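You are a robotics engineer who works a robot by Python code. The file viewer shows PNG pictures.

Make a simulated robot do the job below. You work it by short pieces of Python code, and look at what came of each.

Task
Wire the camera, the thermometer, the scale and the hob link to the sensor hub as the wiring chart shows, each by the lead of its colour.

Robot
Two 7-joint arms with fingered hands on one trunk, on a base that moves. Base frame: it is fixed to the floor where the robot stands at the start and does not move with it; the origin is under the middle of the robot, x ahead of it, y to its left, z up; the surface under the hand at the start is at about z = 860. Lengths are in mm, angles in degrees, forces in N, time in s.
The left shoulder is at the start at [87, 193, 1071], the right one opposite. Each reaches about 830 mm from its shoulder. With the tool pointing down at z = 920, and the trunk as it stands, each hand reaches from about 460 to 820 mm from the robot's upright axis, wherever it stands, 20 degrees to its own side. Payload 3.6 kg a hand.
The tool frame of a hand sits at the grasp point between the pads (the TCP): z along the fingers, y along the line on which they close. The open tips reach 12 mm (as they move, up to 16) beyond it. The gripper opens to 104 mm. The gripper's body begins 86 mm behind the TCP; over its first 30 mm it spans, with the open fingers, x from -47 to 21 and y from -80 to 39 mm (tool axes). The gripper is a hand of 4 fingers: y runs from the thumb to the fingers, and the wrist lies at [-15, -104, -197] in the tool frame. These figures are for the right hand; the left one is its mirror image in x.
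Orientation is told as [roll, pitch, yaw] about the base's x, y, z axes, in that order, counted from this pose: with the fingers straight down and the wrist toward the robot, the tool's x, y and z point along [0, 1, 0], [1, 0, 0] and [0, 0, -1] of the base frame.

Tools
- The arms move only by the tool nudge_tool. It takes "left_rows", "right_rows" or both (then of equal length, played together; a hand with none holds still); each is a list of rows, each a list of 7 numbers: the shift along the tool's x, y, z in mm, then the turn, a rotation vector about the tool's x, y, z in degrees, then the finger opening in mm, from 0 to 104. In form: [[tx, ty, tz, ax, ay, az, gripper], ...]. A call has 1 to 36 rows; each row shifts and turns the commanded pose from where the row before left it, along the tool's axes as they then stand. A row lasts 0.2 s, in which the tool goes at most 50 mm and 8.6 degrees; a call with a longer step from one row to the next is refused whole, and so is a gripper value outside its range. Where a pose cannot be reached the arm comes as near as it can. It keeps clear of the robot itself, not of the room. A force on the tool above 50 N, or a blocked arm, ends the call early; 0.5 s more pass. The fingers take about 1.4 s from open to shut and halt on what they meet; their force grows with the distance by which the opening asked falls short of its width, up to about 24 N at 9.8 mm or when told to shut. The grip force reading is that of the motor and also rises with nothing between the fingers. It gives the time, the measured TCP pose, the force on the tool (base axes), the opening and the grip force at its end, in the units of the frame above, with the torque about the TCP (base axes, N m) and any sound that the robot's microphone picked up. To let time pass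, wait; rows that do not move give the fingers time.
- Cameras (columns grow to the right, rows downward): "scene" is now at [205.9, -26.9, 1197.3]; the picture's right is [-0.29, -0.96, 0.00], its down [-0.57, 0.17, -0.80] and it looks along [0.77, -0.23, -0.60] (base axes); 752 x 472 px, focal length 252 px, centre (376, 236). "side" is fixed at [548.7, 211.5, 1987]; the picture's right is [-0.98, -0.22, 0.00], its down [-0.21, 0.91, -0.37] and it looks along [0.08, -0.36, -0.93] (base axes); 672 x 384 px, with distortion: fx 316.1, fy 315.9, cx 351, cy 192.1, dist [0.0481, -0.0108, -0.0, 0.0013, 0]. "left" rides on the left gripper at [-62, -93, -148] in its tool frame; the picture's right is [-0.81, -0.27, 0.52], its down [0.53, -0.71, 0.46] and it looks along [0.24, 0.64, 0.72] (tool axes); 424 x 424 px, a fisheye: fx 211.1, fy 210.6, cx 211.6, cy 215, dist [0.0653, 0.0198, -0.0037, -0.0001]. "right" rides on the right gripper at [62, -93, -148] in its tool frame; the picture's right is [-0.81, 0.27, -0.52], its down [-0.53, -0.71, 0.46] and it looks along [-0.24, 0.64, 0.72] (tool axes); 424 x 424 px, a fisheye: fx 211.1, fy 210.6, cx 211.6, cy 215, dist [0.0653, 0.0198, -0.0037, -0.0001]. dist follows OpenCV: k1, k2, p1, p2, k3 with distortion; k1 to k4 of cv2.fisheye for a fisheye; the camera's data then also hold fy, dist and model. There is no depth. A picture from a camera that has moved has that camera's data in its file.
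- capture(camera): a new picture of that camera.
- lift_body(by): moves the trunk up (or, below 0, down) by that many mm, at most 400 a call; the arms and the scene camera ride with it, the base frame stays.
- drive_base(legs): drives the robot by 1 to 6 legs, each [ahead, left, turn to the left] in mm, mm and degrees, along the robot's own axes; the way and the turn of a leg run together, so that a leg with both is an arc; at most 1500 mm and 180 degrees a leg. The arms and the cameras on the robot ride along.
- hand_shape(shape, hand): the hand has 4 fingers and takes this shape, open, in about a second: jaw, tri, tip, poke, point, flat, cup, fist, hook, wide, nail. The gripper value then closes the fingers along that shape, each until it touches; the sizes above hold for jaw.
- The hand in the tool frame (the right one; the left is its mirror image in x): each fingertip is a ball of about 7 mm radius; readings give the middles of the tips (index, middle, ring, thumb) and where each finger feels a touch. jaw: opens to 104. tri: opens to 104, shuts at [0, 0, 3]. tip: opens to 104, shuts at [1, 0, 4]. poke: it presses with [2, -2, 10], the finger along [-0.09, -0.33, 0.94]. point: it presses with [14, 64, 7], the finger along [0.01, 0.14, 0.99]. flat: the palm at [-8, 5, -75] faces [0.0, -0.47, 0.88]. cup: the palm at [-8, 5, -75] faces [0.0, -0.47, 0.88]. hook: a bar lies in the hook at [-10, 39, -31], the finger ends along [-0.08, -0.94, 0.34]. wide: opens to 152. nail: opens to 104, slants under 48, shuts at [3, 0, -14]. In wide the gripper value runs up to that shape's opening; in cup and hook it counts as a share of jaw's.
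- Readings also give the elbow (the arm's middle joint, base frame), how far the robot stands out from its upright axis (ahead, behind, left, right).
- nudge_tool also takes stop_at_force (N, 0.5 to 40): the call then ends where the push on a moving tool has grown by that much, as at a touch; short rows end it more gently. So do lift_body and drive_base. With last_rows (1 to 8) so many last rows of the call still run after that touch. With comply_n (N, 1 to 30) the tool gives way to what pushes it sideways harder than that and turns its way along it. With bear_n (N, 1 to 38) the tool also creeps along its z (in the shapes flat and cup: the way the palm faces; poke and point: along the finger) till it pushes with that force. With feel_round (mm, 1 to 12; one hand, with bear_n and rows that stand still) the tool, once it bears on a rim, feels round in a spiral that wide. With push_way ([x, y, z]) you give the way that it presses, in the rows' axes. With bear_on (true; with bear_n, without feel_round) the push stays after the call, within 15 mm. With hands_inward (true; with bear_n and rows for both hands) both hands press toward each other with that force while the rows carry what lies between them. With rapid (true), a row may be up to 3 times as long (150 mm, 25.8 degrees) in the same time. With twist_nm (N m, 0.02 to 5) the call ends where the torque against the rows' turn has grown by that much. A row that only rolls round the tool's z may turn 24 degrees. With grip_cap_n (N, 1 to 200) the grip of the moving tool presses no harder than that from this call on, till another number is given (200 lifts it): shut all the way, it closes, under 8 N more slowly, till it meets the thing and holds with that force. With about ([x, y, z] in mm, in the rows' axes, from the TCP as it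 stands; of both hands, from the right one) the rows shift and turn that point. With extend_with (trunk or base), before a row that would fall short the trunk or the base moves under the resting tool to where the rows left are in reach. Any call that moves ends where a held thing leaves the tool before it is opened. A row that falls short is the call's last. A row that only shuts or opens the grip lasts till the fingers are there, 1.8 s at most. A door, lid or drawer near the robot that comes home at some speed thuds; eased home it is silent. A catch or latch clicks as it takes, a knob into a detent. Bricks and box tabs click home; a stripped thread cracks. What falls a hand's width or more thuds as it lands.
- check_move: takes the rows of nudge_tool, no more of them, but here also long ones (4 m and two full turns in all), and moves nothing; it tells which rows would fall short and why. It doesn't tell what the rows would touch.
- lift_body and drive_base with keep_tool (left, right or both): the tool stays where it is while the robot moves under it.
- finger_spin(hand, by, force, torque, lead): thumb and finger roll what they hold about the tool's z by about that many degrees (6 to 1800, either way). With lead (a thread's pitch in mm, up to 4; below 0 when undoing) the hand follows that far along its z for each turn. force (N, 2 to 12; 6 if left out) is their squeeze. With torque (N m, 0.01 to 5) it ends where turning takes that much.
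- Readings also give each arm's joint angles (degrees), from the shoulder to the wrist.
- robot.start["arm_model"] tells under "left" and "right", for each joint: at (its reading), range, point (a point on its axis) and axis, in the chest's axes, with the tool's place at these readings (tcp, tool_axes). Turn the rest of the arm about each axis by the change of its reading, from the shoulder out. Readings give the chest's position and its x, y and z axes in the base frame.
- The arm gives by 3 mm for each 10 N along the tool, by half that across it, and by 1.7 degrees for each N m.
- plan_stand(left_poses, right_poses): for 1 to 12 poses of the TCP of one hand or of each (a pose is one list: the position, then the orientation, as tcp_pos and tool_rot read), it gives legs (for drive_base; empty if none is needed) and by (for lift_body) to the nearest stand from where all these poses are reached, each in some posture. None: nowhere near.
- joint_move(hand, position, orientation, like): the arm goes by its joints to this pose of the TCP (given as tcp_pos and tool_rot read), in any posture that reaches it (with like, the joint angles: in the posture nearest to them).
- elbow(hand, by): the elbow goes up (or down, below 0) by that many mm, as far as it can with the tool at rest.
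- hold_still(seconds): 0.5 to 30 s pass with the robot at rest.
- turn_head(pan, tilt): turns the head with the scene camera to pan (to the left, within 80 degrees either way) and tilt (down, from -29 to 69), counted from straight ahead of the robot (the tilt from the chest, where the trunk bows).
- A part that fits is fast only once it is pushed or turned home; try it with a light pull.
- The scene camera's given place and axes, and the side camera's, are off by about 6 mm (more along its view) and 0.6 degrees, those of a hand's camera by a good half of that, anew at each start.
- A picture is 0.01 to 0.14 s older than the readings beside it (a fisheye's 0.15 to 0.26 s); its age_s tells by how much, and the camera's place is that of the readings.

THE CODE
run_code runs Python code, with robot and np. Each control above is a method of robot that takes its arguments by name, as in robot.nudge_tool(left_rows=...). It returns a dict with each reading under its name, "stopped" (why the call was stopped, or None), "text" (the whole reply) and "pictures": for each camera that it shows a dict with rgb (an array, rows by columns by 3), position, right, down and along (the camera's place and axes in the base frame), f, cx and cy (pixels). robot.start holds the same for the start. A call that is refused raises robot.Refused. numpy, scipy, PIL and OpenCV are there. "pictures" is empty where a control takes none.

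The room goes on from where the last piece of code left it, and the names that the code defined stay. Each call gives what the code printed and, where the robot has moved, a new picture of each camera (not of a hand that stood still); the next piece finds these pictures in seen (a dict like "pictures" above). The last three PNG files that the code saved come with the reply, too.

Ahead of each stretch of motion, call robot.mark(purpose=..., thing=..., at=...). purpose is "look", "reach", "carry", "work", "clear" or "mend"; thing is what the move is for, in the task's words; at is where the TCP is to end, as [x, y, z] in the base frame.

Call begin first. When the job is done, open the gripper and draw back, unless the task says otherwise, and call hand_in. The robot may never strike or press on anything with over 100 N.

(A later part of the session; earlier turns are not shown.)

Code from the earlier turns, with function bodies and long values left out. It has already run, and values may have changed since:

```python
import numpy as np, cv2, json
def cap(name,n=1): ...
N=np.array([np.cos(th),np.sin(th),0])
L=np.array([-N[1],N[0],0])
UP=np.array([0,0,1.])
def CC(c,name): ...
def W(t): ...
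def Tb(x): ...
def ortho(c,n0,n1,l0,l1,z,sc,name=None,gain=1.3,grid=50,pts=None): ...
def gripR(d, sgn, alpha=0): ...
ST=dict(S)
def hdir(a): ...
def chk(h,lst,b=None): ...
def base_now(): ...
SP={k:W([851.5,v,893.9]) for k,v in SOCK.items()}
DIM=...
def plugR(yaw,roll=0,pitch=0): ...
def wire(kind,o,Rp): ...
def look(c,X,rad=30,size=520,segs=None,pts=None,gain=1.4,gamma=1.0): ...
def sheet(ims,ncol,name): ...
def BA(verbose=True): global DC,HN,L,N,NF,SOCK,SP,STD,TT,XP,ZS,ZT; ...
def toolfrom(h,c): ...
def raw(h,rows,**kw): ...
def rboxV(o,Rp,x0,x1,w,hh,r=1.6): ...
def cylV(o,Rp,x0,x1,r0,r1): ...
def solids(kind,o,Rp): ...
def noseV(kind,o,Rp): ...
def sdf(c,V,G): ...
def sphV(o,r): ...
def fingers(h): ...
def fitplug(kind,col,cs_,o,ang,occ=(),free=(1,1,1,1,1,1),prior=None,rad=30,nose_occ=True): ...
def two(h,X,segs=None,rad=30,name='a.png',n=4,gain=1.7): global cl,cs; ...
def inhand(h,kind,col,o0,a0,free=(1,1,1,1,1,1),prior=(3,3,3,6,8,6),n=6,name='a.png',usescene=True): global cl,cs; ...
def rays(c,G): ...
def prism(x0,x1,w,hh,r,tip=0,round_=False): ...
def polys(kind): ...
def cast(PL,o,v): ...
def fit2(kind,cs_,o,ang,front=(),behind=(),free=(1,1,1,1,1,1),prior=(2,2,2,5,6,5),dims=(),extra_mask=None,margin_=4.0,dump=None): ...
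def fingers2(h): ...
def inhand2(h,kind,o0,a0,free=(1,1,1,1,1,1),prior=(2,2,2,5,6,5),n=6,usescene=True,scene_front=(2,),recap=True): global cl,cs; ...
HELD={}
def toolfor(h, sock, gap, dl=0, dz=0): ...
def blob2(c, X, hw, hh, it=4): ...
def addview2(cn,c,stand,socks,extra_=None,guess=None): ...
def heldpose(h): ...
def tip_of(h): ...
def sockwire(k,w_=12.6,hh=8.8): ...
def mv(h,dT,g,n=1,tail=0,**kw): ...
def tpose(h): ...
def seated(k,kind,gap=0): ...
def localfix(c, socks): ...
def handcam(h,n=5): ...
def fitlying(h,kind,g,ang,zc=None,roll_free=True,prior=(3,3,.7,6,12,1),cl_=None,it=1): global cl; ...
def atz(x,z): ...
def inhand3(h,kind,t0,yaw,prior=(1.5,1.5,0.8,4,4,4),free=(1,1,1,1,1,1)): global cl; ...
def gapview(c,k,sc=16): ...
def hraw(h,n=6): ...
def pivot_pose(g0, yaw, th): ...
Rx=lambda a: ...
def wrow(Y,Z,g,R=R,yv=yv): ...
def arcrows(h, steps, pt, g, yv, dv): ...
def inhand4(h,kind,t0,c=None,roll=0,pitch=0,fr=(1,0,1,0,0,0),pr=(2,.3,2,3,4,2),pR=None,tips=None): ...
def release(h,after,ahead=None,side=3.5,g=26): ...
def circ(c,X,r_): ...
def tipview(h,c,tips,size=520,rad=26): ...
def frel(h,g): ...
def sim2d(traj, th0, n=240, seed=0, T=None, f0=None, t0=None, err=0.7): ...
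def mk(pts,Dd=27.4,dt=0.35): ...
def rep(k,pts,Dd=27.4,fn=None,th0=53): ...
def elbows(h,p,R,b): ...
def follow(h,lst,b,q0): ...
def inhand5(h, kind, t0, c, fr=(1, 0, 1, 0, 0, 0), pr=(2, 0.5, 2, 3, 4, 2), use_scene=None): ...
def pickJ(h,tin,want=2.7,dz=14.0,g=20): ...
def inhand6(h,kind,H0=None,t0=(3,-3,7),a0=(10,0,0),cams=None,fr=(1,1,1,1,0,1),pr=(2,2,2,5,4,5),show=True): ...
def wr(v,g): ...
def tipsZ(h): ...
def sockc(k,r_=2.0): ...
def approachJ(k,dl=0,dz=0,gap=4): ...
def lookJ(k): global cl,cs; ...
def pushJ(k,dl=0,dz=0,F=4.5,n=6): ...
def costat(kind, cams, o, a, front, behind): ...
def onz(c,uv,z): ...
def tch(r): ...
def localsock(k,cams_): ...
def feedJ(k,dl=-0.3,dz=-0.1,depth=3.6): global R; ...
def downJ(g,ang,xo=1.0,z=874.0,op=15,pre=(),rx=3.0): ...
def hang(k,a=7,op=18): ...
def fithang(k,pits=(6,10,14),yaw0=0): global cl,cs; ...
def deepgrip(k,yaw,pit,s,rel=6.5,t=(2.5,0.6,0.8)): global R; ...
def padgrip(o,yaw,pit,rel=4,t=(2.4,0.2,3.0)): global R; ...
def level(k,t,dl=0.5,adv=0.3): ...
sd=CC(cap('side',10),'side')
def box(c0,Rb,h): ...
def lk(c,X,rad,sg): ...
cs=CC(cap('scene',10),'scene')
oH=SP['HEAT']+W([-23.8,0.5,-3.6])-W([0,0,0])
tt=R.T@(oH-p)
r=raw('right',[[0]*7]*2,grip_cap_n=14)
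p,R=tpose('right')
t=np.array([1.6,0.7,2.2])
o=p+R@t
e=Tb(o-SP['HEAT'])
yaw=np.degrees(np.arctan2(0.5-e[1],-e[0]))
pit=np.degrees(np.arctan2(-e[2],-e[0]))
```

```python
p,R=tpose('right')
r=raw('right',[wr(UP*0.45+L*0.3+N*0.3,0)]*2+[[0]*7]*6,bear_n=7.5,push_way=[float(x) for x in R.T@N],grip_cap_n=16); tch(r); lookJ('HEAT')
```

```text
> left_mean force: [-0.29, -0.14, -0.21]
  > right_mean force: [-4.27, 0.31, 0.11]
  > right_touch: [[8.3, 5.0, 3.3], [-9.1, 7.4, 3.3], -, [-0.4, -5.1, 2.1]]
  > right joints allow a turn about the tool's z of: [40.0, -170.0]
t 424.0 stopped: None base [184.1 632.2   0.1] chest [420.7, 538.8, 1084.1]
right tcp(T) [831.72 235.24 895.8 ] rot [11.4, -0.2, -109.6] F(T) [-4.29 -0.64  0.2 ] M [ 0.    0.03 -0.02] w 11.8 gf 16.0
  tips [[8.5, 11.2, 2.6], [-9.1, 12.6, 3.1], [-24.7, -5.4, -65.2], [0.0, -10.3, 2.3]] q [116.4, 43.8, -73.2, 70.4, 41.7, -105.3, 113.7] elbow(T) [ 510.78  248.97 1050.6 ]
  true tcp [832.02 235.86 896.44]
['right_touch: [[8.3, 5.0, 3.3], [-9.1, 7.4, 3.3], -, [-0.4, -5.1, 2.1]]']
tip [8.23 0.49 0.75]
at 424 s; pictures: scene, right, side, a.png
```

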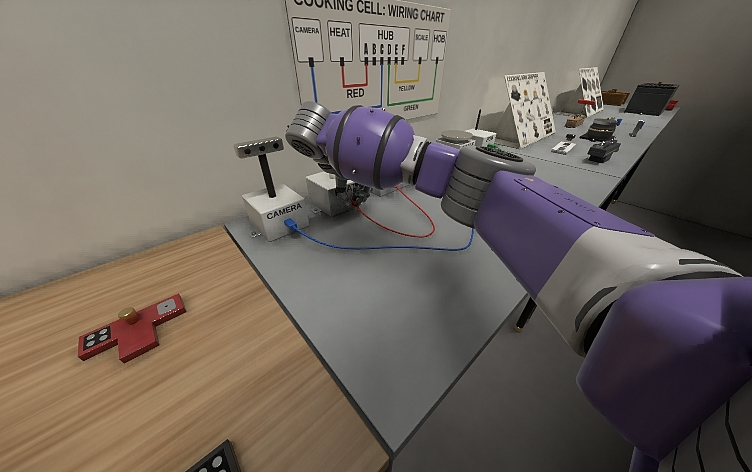

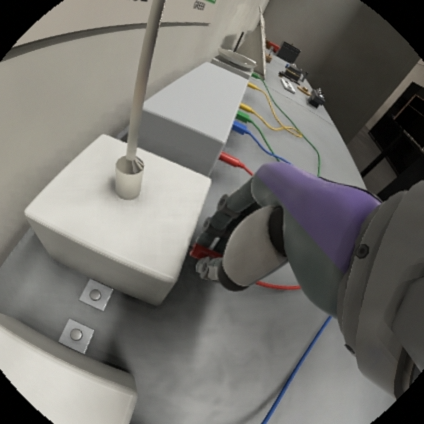

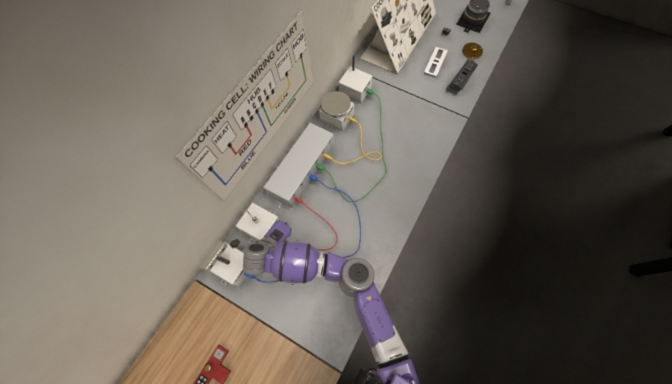

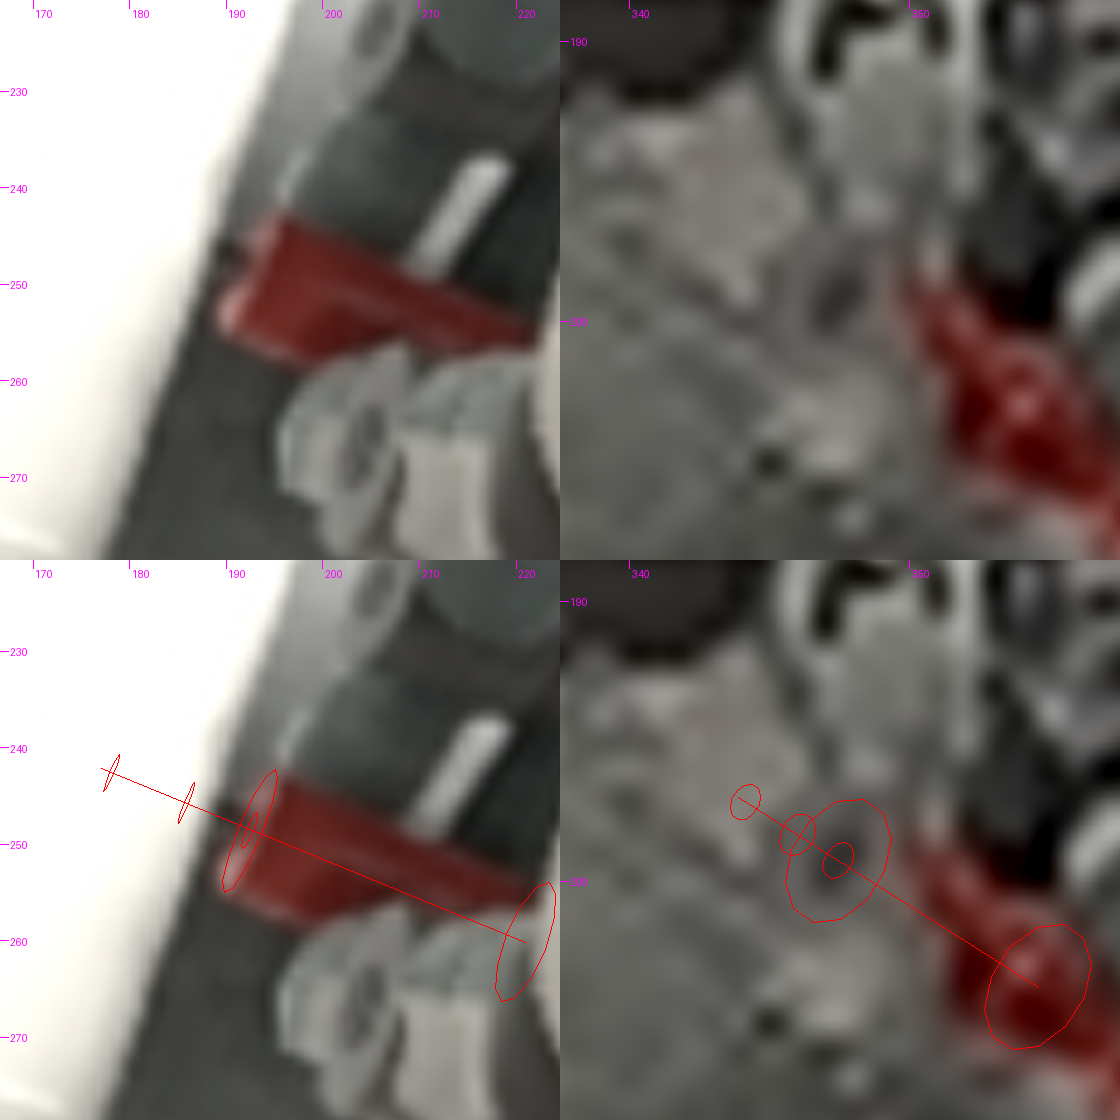

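```python
p,R=tpose('right'); pw=[float(x) for x in R.T@N]
r=raw('right',[[0]*7]*5,bear_n=11,push_way=pw,grip_cap_n=19); tch(r); print('tip',Tb(tip_of('right')-SP['HEAT']))
if 'snap' not in r['text'] and 'right_touch' in r['text'] and not r['stopped']:
    r=raw('right',[wr(L*0.15,0)]*2+[[0]*7]*5,bear_n=16,push_way=pw,grip_cap_n=23); tch(r)
lookJ('HEAT')
```

```text
> left_mean force: [-0.23, 0.17, -0.2]
  > right_mean force: [-6.89, 1.05, 0.2]
  > right_touch: [[8.0, 5.6, 3.8], [-10.3, 7.1, 3.3], -, [-1.3, -4.5, 2.0]]
  > right joints allow a turn about the tool's z of: [40.0, -160.0]
t 425.2 stopped: None base [184.1 632.2   0.1] chest [421.0, 539.5, 1083.0]
right tcp(T) [834.   236.01 897.5 ] rot [11.4, -0.2, -109.6] F(T) [-8.74  0.66  0.9 ] M [-0.02  0.02 -0.02] w 9.9 gf 18.7
  tips [[8.8, 10.0, 4.3], [-10.5, 11.5, 3.1], [-24.7, -5.4, -65.2], [-0.2, -10.2, 2.1]] q [116.5, 43.3, -73.2, 69.3, 41.5, -105.1, 113.2] elbow(T) [ 512.44  251.85 1052.1 ]
  true tcp [833.88 235.87 897.31]
['right_touch: [[8.0, 5.6, 3.8], [-10.3, 7.1, 3.3], -, [-1.3, -4.5, 2.0]]']
tip [10.09  0.49  1.6 ]
  > left_mean force: [-0.1, 0.41, -0.36]
  > right_mean force: [-12.09, 2.52, 1.38]
  > right_touch: [[6.8, 6.1, 4.0], [-8.6, 7.5, 3.5], -, [-1.5, -5.8, 2.1]]
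  > right joints allow a turn about the tool's z of: [30.0, -160.0]
t 426.8 stopped: None base [184.1 632.2   0.1] chest [420.5, 539.6, 1083.0]
right tcp(T) [836.49 235.7  897.7 ] rot [11.3, -0.4, -109.8] F(T) [-13.96  -1.09   1.9 ] M [-0.02  0.02 -0.07] w 9.5 gf 22.9
  tips [[7.7, 10.4, 4.5], [-8.5, 11.1, 3.3], [-24.7, -5.4, -65.2], [-1.8, -10.0, 1.6]] q [116.8, 42.4, -73.3, 67.6, 41.2, -104.8, 112.6] elbow(T) [ 519.59  255.52 1048.  ]
  true tcp [836.48 235.96 897.4 ]
['right_touch: [[6.8, 6.1, 4.0], [-8.6, 7.5, 3.5], -, [-1.5, -5.8, 2.1]]']
tip [12.69  0.51  1.62]
at 427 s; pictures: scene, right, side, a.png
```

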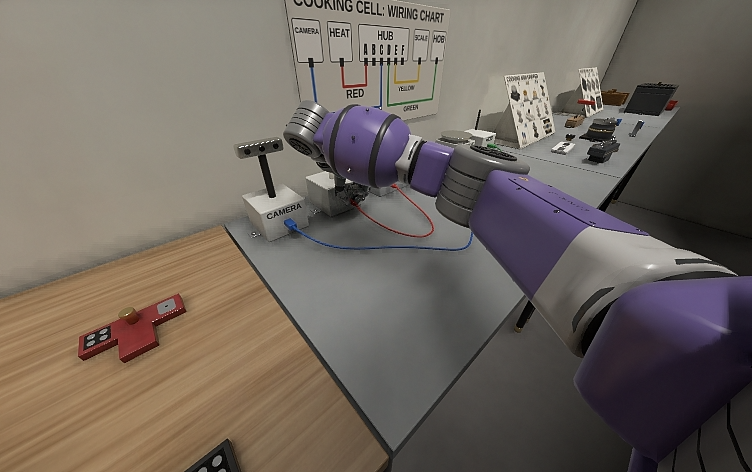

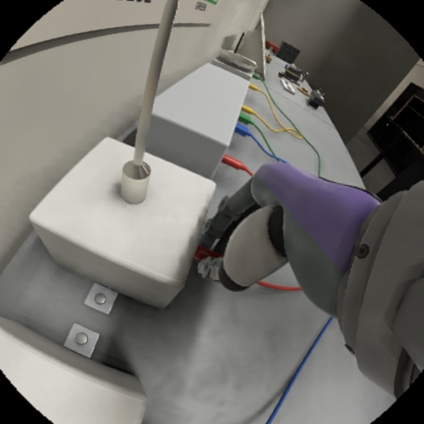

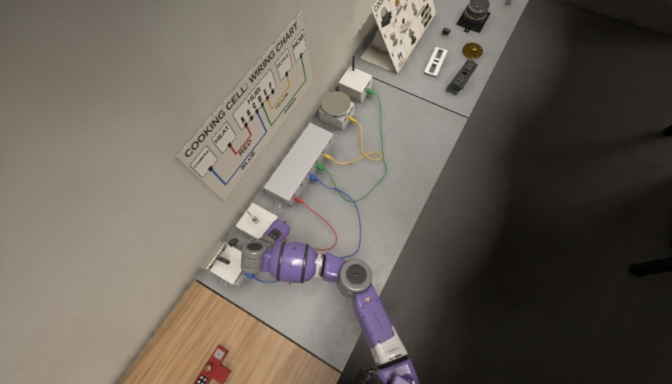

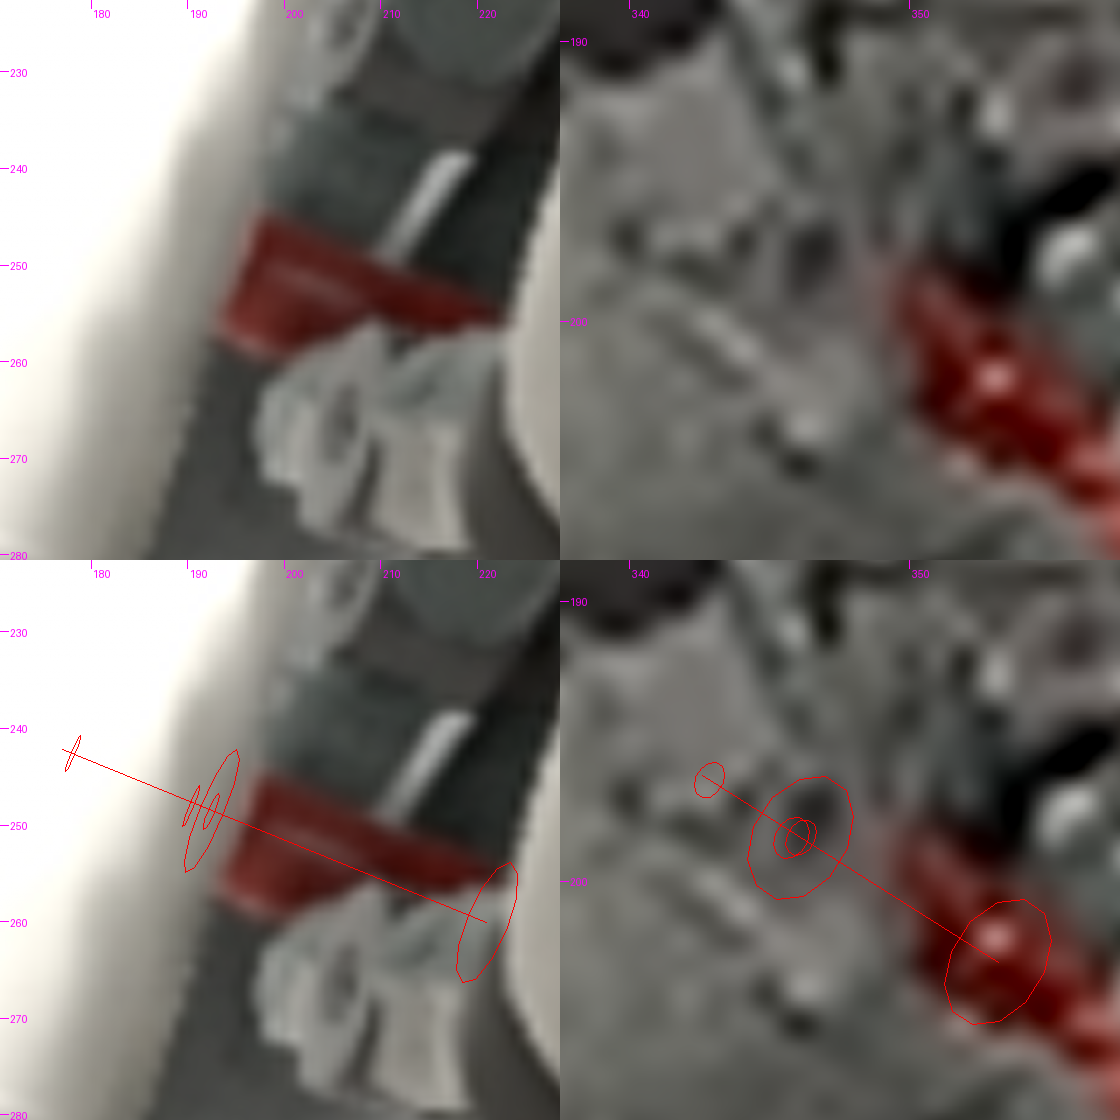

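```python
p,R=tpose('right'); pw=[float(x) for x in R.T@N]
rv=[float(x) for x in R.T@(L*0.9)]
r=raw('right',[[float(x) for x in R.T@(UP*0.55-L*0.15)]+rv+[0]]*3+[[0]*7]*5,bear_n=16,push_way=pw,grip_cap_n=200); tch(r); lookJ('HEAT')
```

```text
> left_mean force: [0.07, -0.1, 0.09]
  > right_mean force: [-10.36, 3.53, 0.11]
  > right_touch: [[8.1, 6.1, 3.8], [-9.4, 6.7, 3.1], -, [-0.8, -5.5, 2.4]]
  > right joints allow a turn about the tool's z of: [30.0, -160.0]
  > heard: snap
t 428.6 stopped: None base [184.1 632.2   0.1] chest [420.6, 539.7, 1083.0]
right tcp(T) [840.54 235.75 899.8 ] rot [8.7, -0.2, -109.8] F(T) [-13.18   0.5    1.3 ] M [0.02 0.06 0.  ] w 9.9 gf 23.7
  tips [[7.6, 9.8, 2.7], [-8.5, 11.1, 3.3], [-24.7, -5.4, -65.2], [-1.4, -10.1, 1.6]] q [118.0, 39.6, -73.6, 62.0, 41.4, -105.0, 109.1] elbow(T) [ 527.31  267.18 1050.  ]
  true tcp [840.69 235.57 899.31]
['right_touch: [[8.1, 6.1, 3.8], [-9.4, 6.7, 3.1], -, [-0.8, -5.5, 2.4]]', 'heard: snap']
tip [16.87  0.09  2.15]
at 429 s; pictures: scene, right, side, a.png
```

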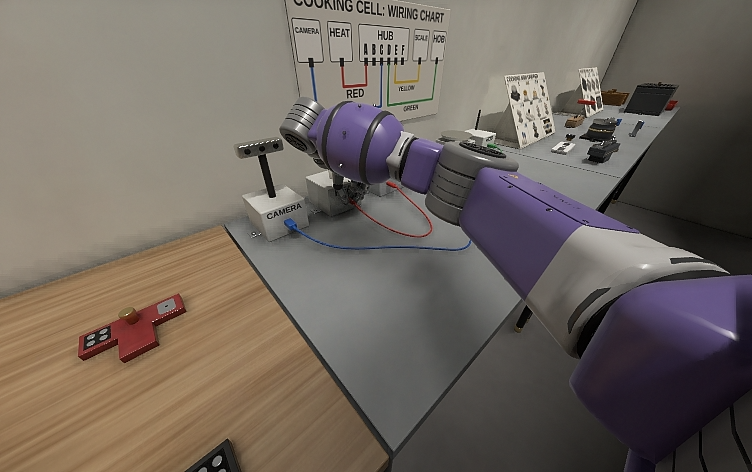

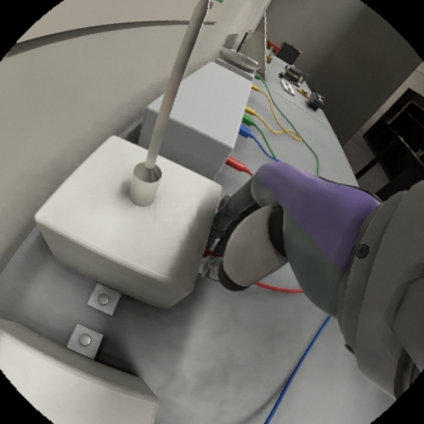

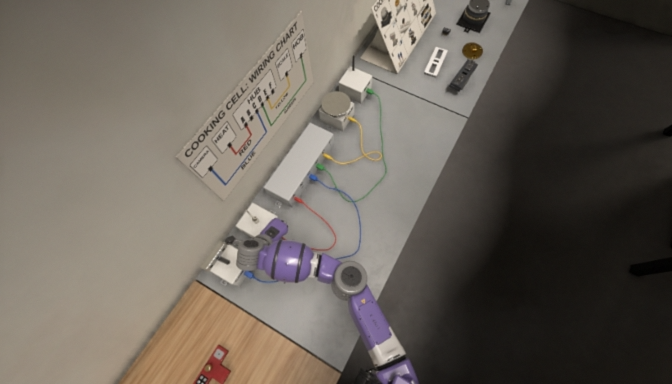

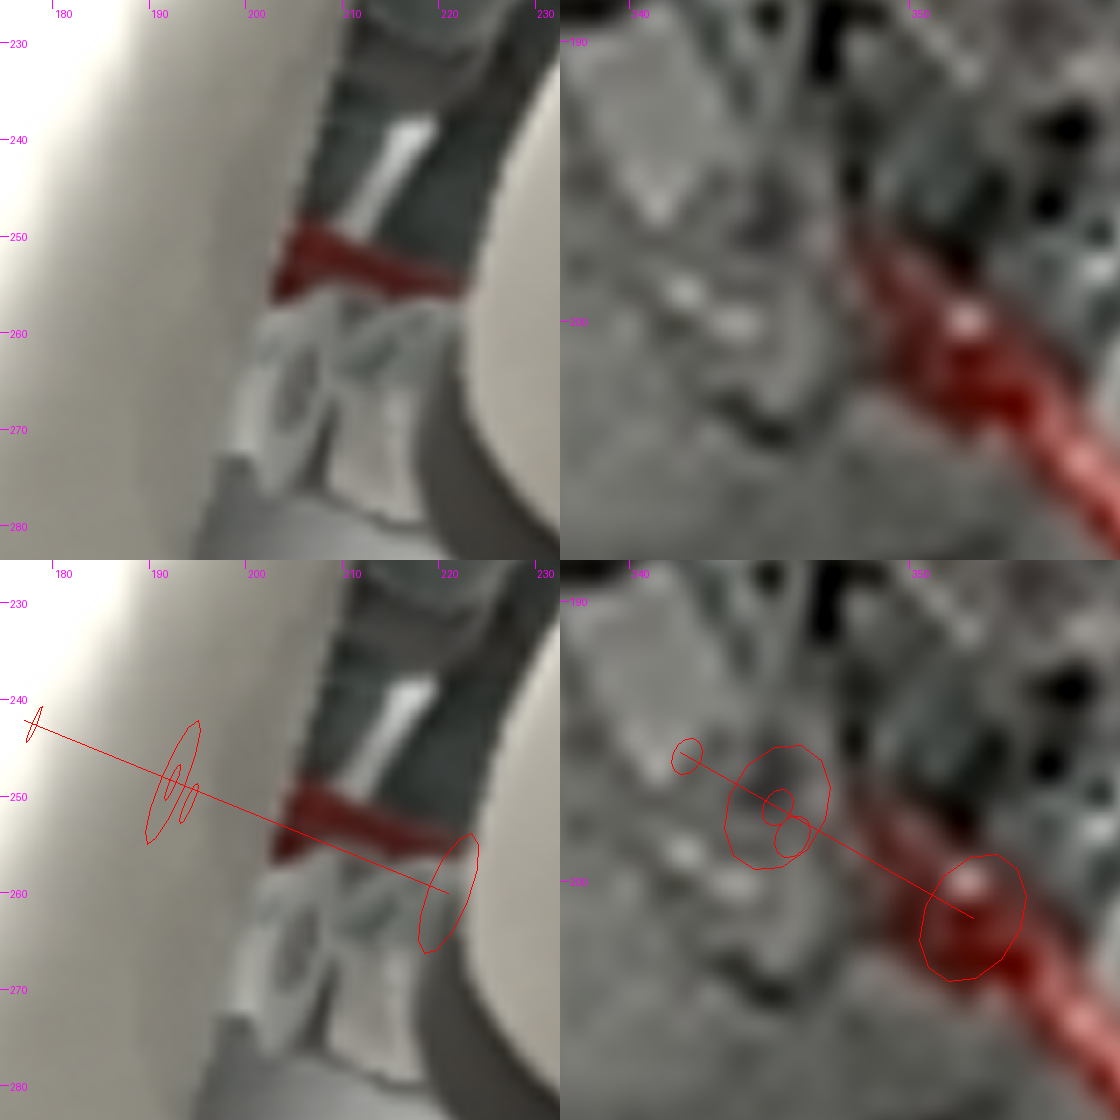

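```python
lst=[(W([770,228,955]),gripR(hdir(2),1,10)),(W([660,195,985]),gripR(hdir(28),1,8)),(W([545,150,1000]),gripR(hdir(55),1,5))]
follow('right',lst,tuple(base_now()),ST['right_joint angles']); print(chk('right',lst))
robot.mark(purpose='clear',thing='red lead, plug in the thermometer',at=[float(x) for x in lst[2][0]])
r=release('right',[lst[0]+(34,),lst[1]+(50,),lst[2]+(60,)],side=0.3); tch(r)
cs=CC(cap('scene',10),'scene'); cl=handcam('right',10); sd=CC(cap('side',10),'side')
KIND={'CAM':'B','HEAT':'J','A':'J','C':'B','D':'G','E':'J','SCALE':'J','HOB':'G'}
sheet([look(cs,SP[k]-N*14,size=400,rad=42,gain=1.3,gamma=0.85,segs=wire(KIND[k],SP[k]-N*DIM[KIND[k]]['bl']/2,plugR(0))) for k in KIND],4,'a.png')
ortho(sd,400,960,-560,480,ZS,1.25,'b.png')
```

```text
Traceback (most recent call last):
  File "code238", line 3, in <module>
    follow('right',lst,tuple(base_now()),ST['right_joint angles']); print(chk('right',lst))
    ~~~~~~^^^^^^^^^^^^^^^^^^^^^^^^^^^^^^^^^^^^^^^^^^^^^^^^^^^^^^^^
  File "code128", line 8, in follow
    Q,E,mg=elbows(h,p_,R_,b); i=np.linalg.norm(Q-q,axis=1).argmin(); q=Q[i]
           ~~~~~~^^^^^^^^^^^
  File "code128", line 3, in elbows
    Q,E,mg=ikall(h,CH0.T@(pr-CP0),CH0.T@Rr); ok=(mg>0)&(Q[:,5]<0); Ew=(E@CH0.T+CP0)@Rb.T+pb
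           ~~~~~^^^^^^^^^^^^^^^^^^^^^^^^^^^
  File "code12", line 28, in ikall
    Ra=Rot.align_vectors([w],[w0])[0].as_matrix(); R123=rv(w/d,SW)@Ra
                                                        ~~^^^^^^^^
TypeError: 'list' object is not callable
at 429 s; pictures: none, as the robot has not moved
```

```python
print(chk('right',lst))
robot.mark(purpose='clear',thing='red lead, plug in the thermometer',at=[float(x) for x in lst[2][0]])
r=release('right',[lst[0]+(34,),lst[1]+(50,),lst[2]+(60,)],side=0.3); tch(r)
cs=CC(cap('scene',10),'scene'); cl=handcam('right',10); sd=CC(cap('side',10),'side')
KIND={'CAM':'B','HEAT':'J','A':'J','C':'B','D':'G','E':'J','SCALE':'J','HOB':'G'}
sheet([look(cs,SP[k]-N*14,size=400,rad=42,gain=1.3,gamma=0.85,segs=wire(KIND[k],SP[k]-N*DIM[KIND[k]]['bl']/2,plugR(0))) for k in KIND],4,'a.png')
ortho(sd,400,960,-560,480,ZS,1.25,'b.png')
```

```text
every row is in reach
  > right joints allow a turn about the tool's z of: [50.0, -120.0]
t 432.7 stopped: None base [184.1 632.2   0.1] chest [422.2, 539.3, 1082.4]
right tcp(T) [543.48 147.47 997.1 ] rot [5.1, -0.2, -51.1] F(T) [-0.22  0.04  0.4 ] M [0.   0.02 0.  ] w 59.3 gf 0.1
  tips [[9.2, 37.5, 3.8], [-8.5, 36.9, 3.4], [-25.0, -7.1, -56.1], [-0.1, -38.3, 3.0]] q [121.9, 113.4, -63.4, 123.8, 80.9, -80.5, 47.5] elbow(T) [ 173.37  149.75 1089.  ]
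  true tcp [543.64 148.5  997.19]
err [-1.36 -1.5  -2.81] [-0.02 -0.19  0.34]
[]
at 433 s; pictures: scene, right, side, a.png, b.png
```

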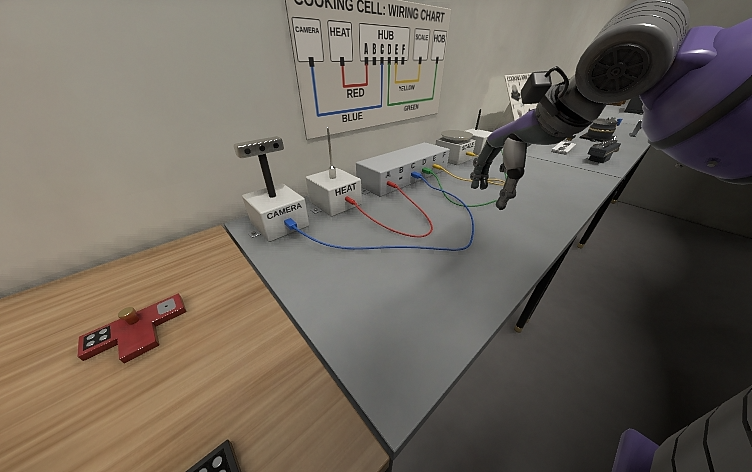

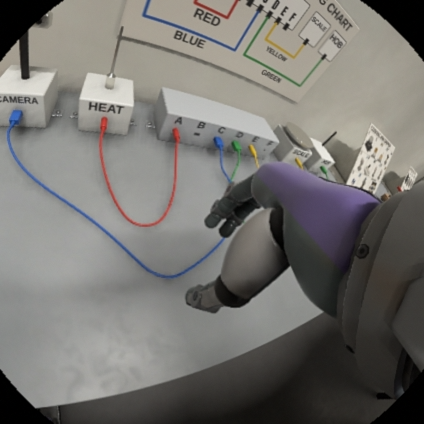

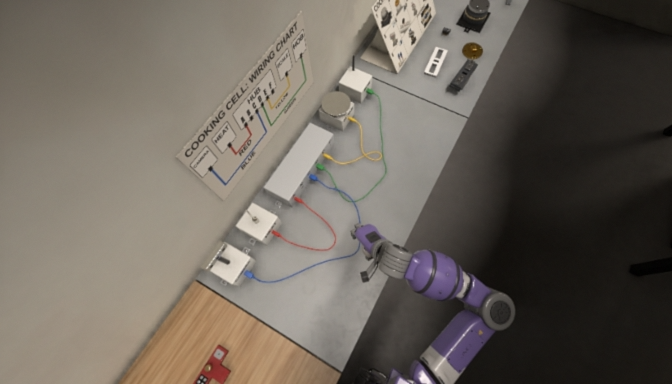

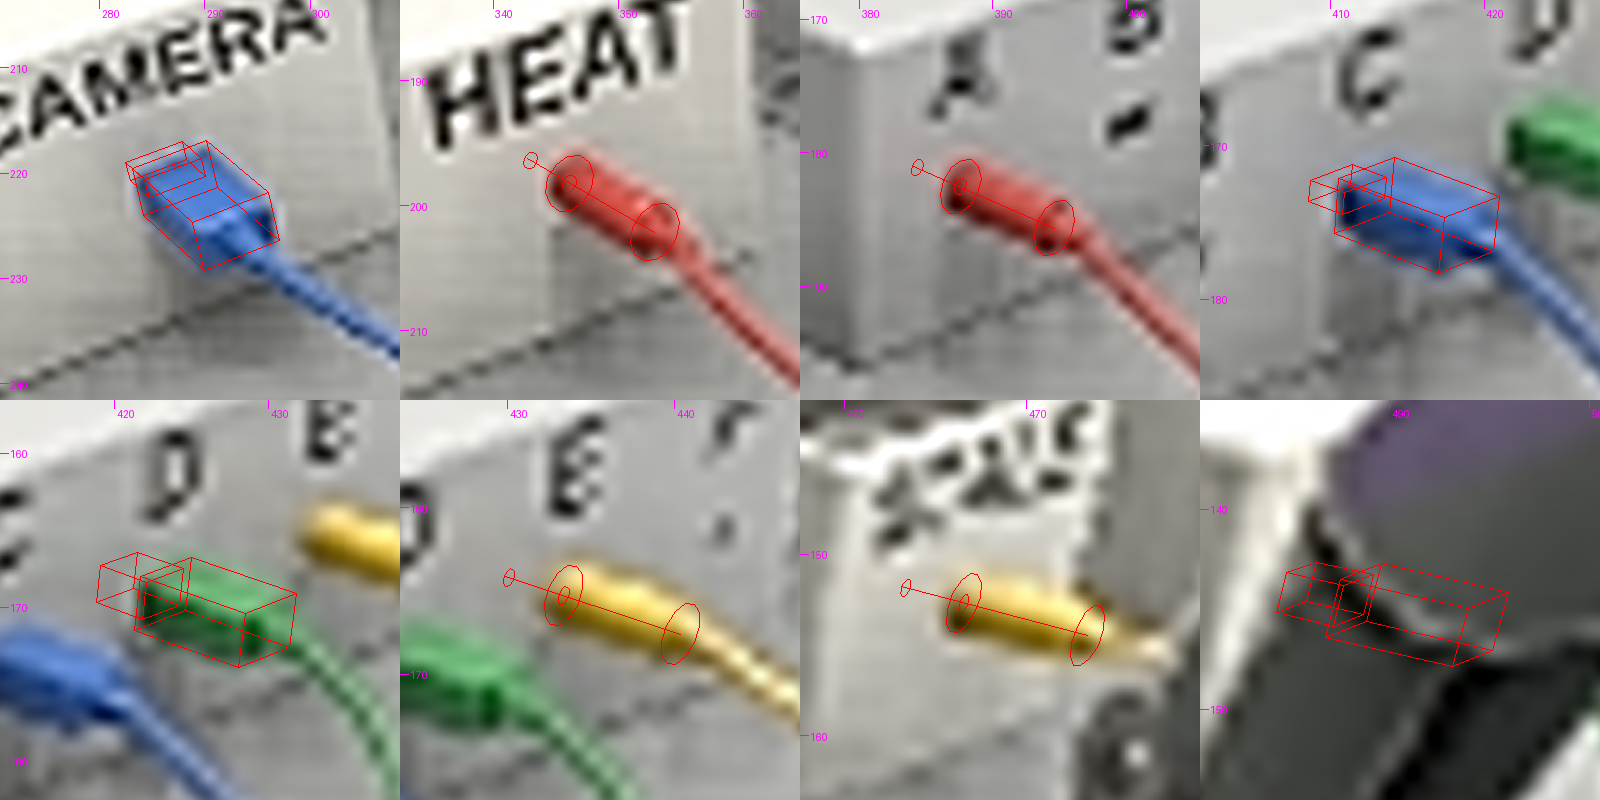

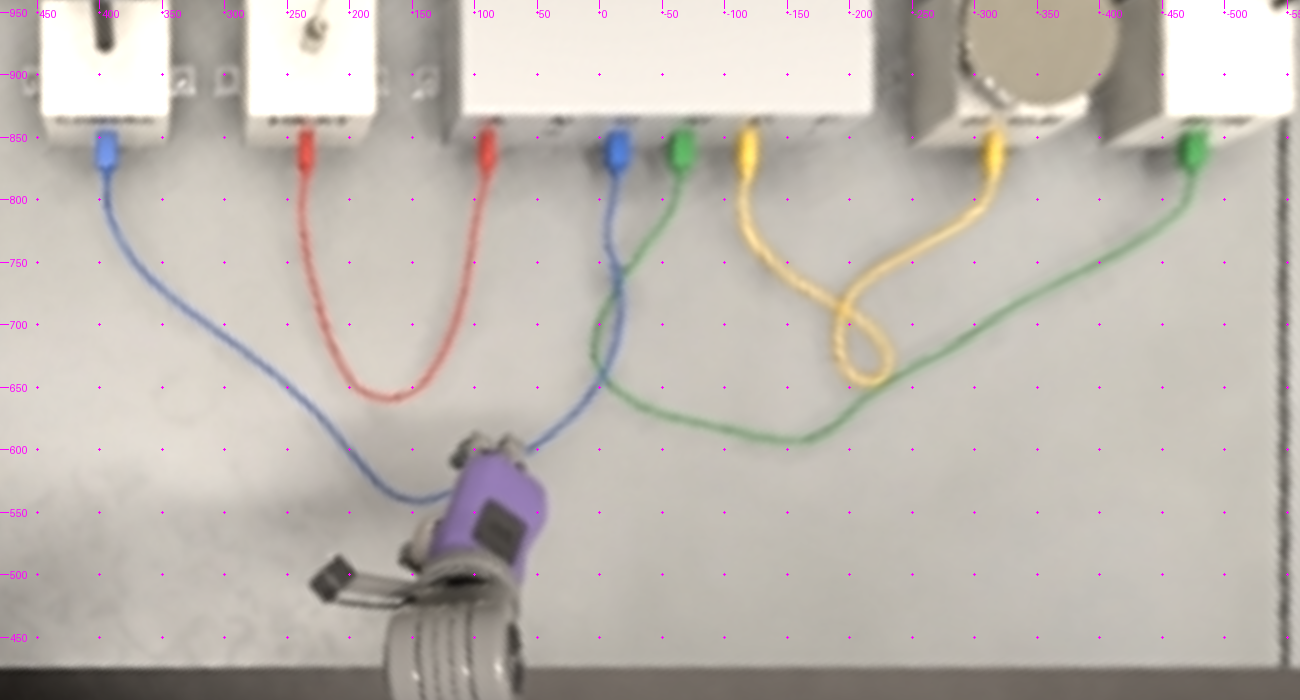

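Request:
hand_in()

```text
Handed in.
```

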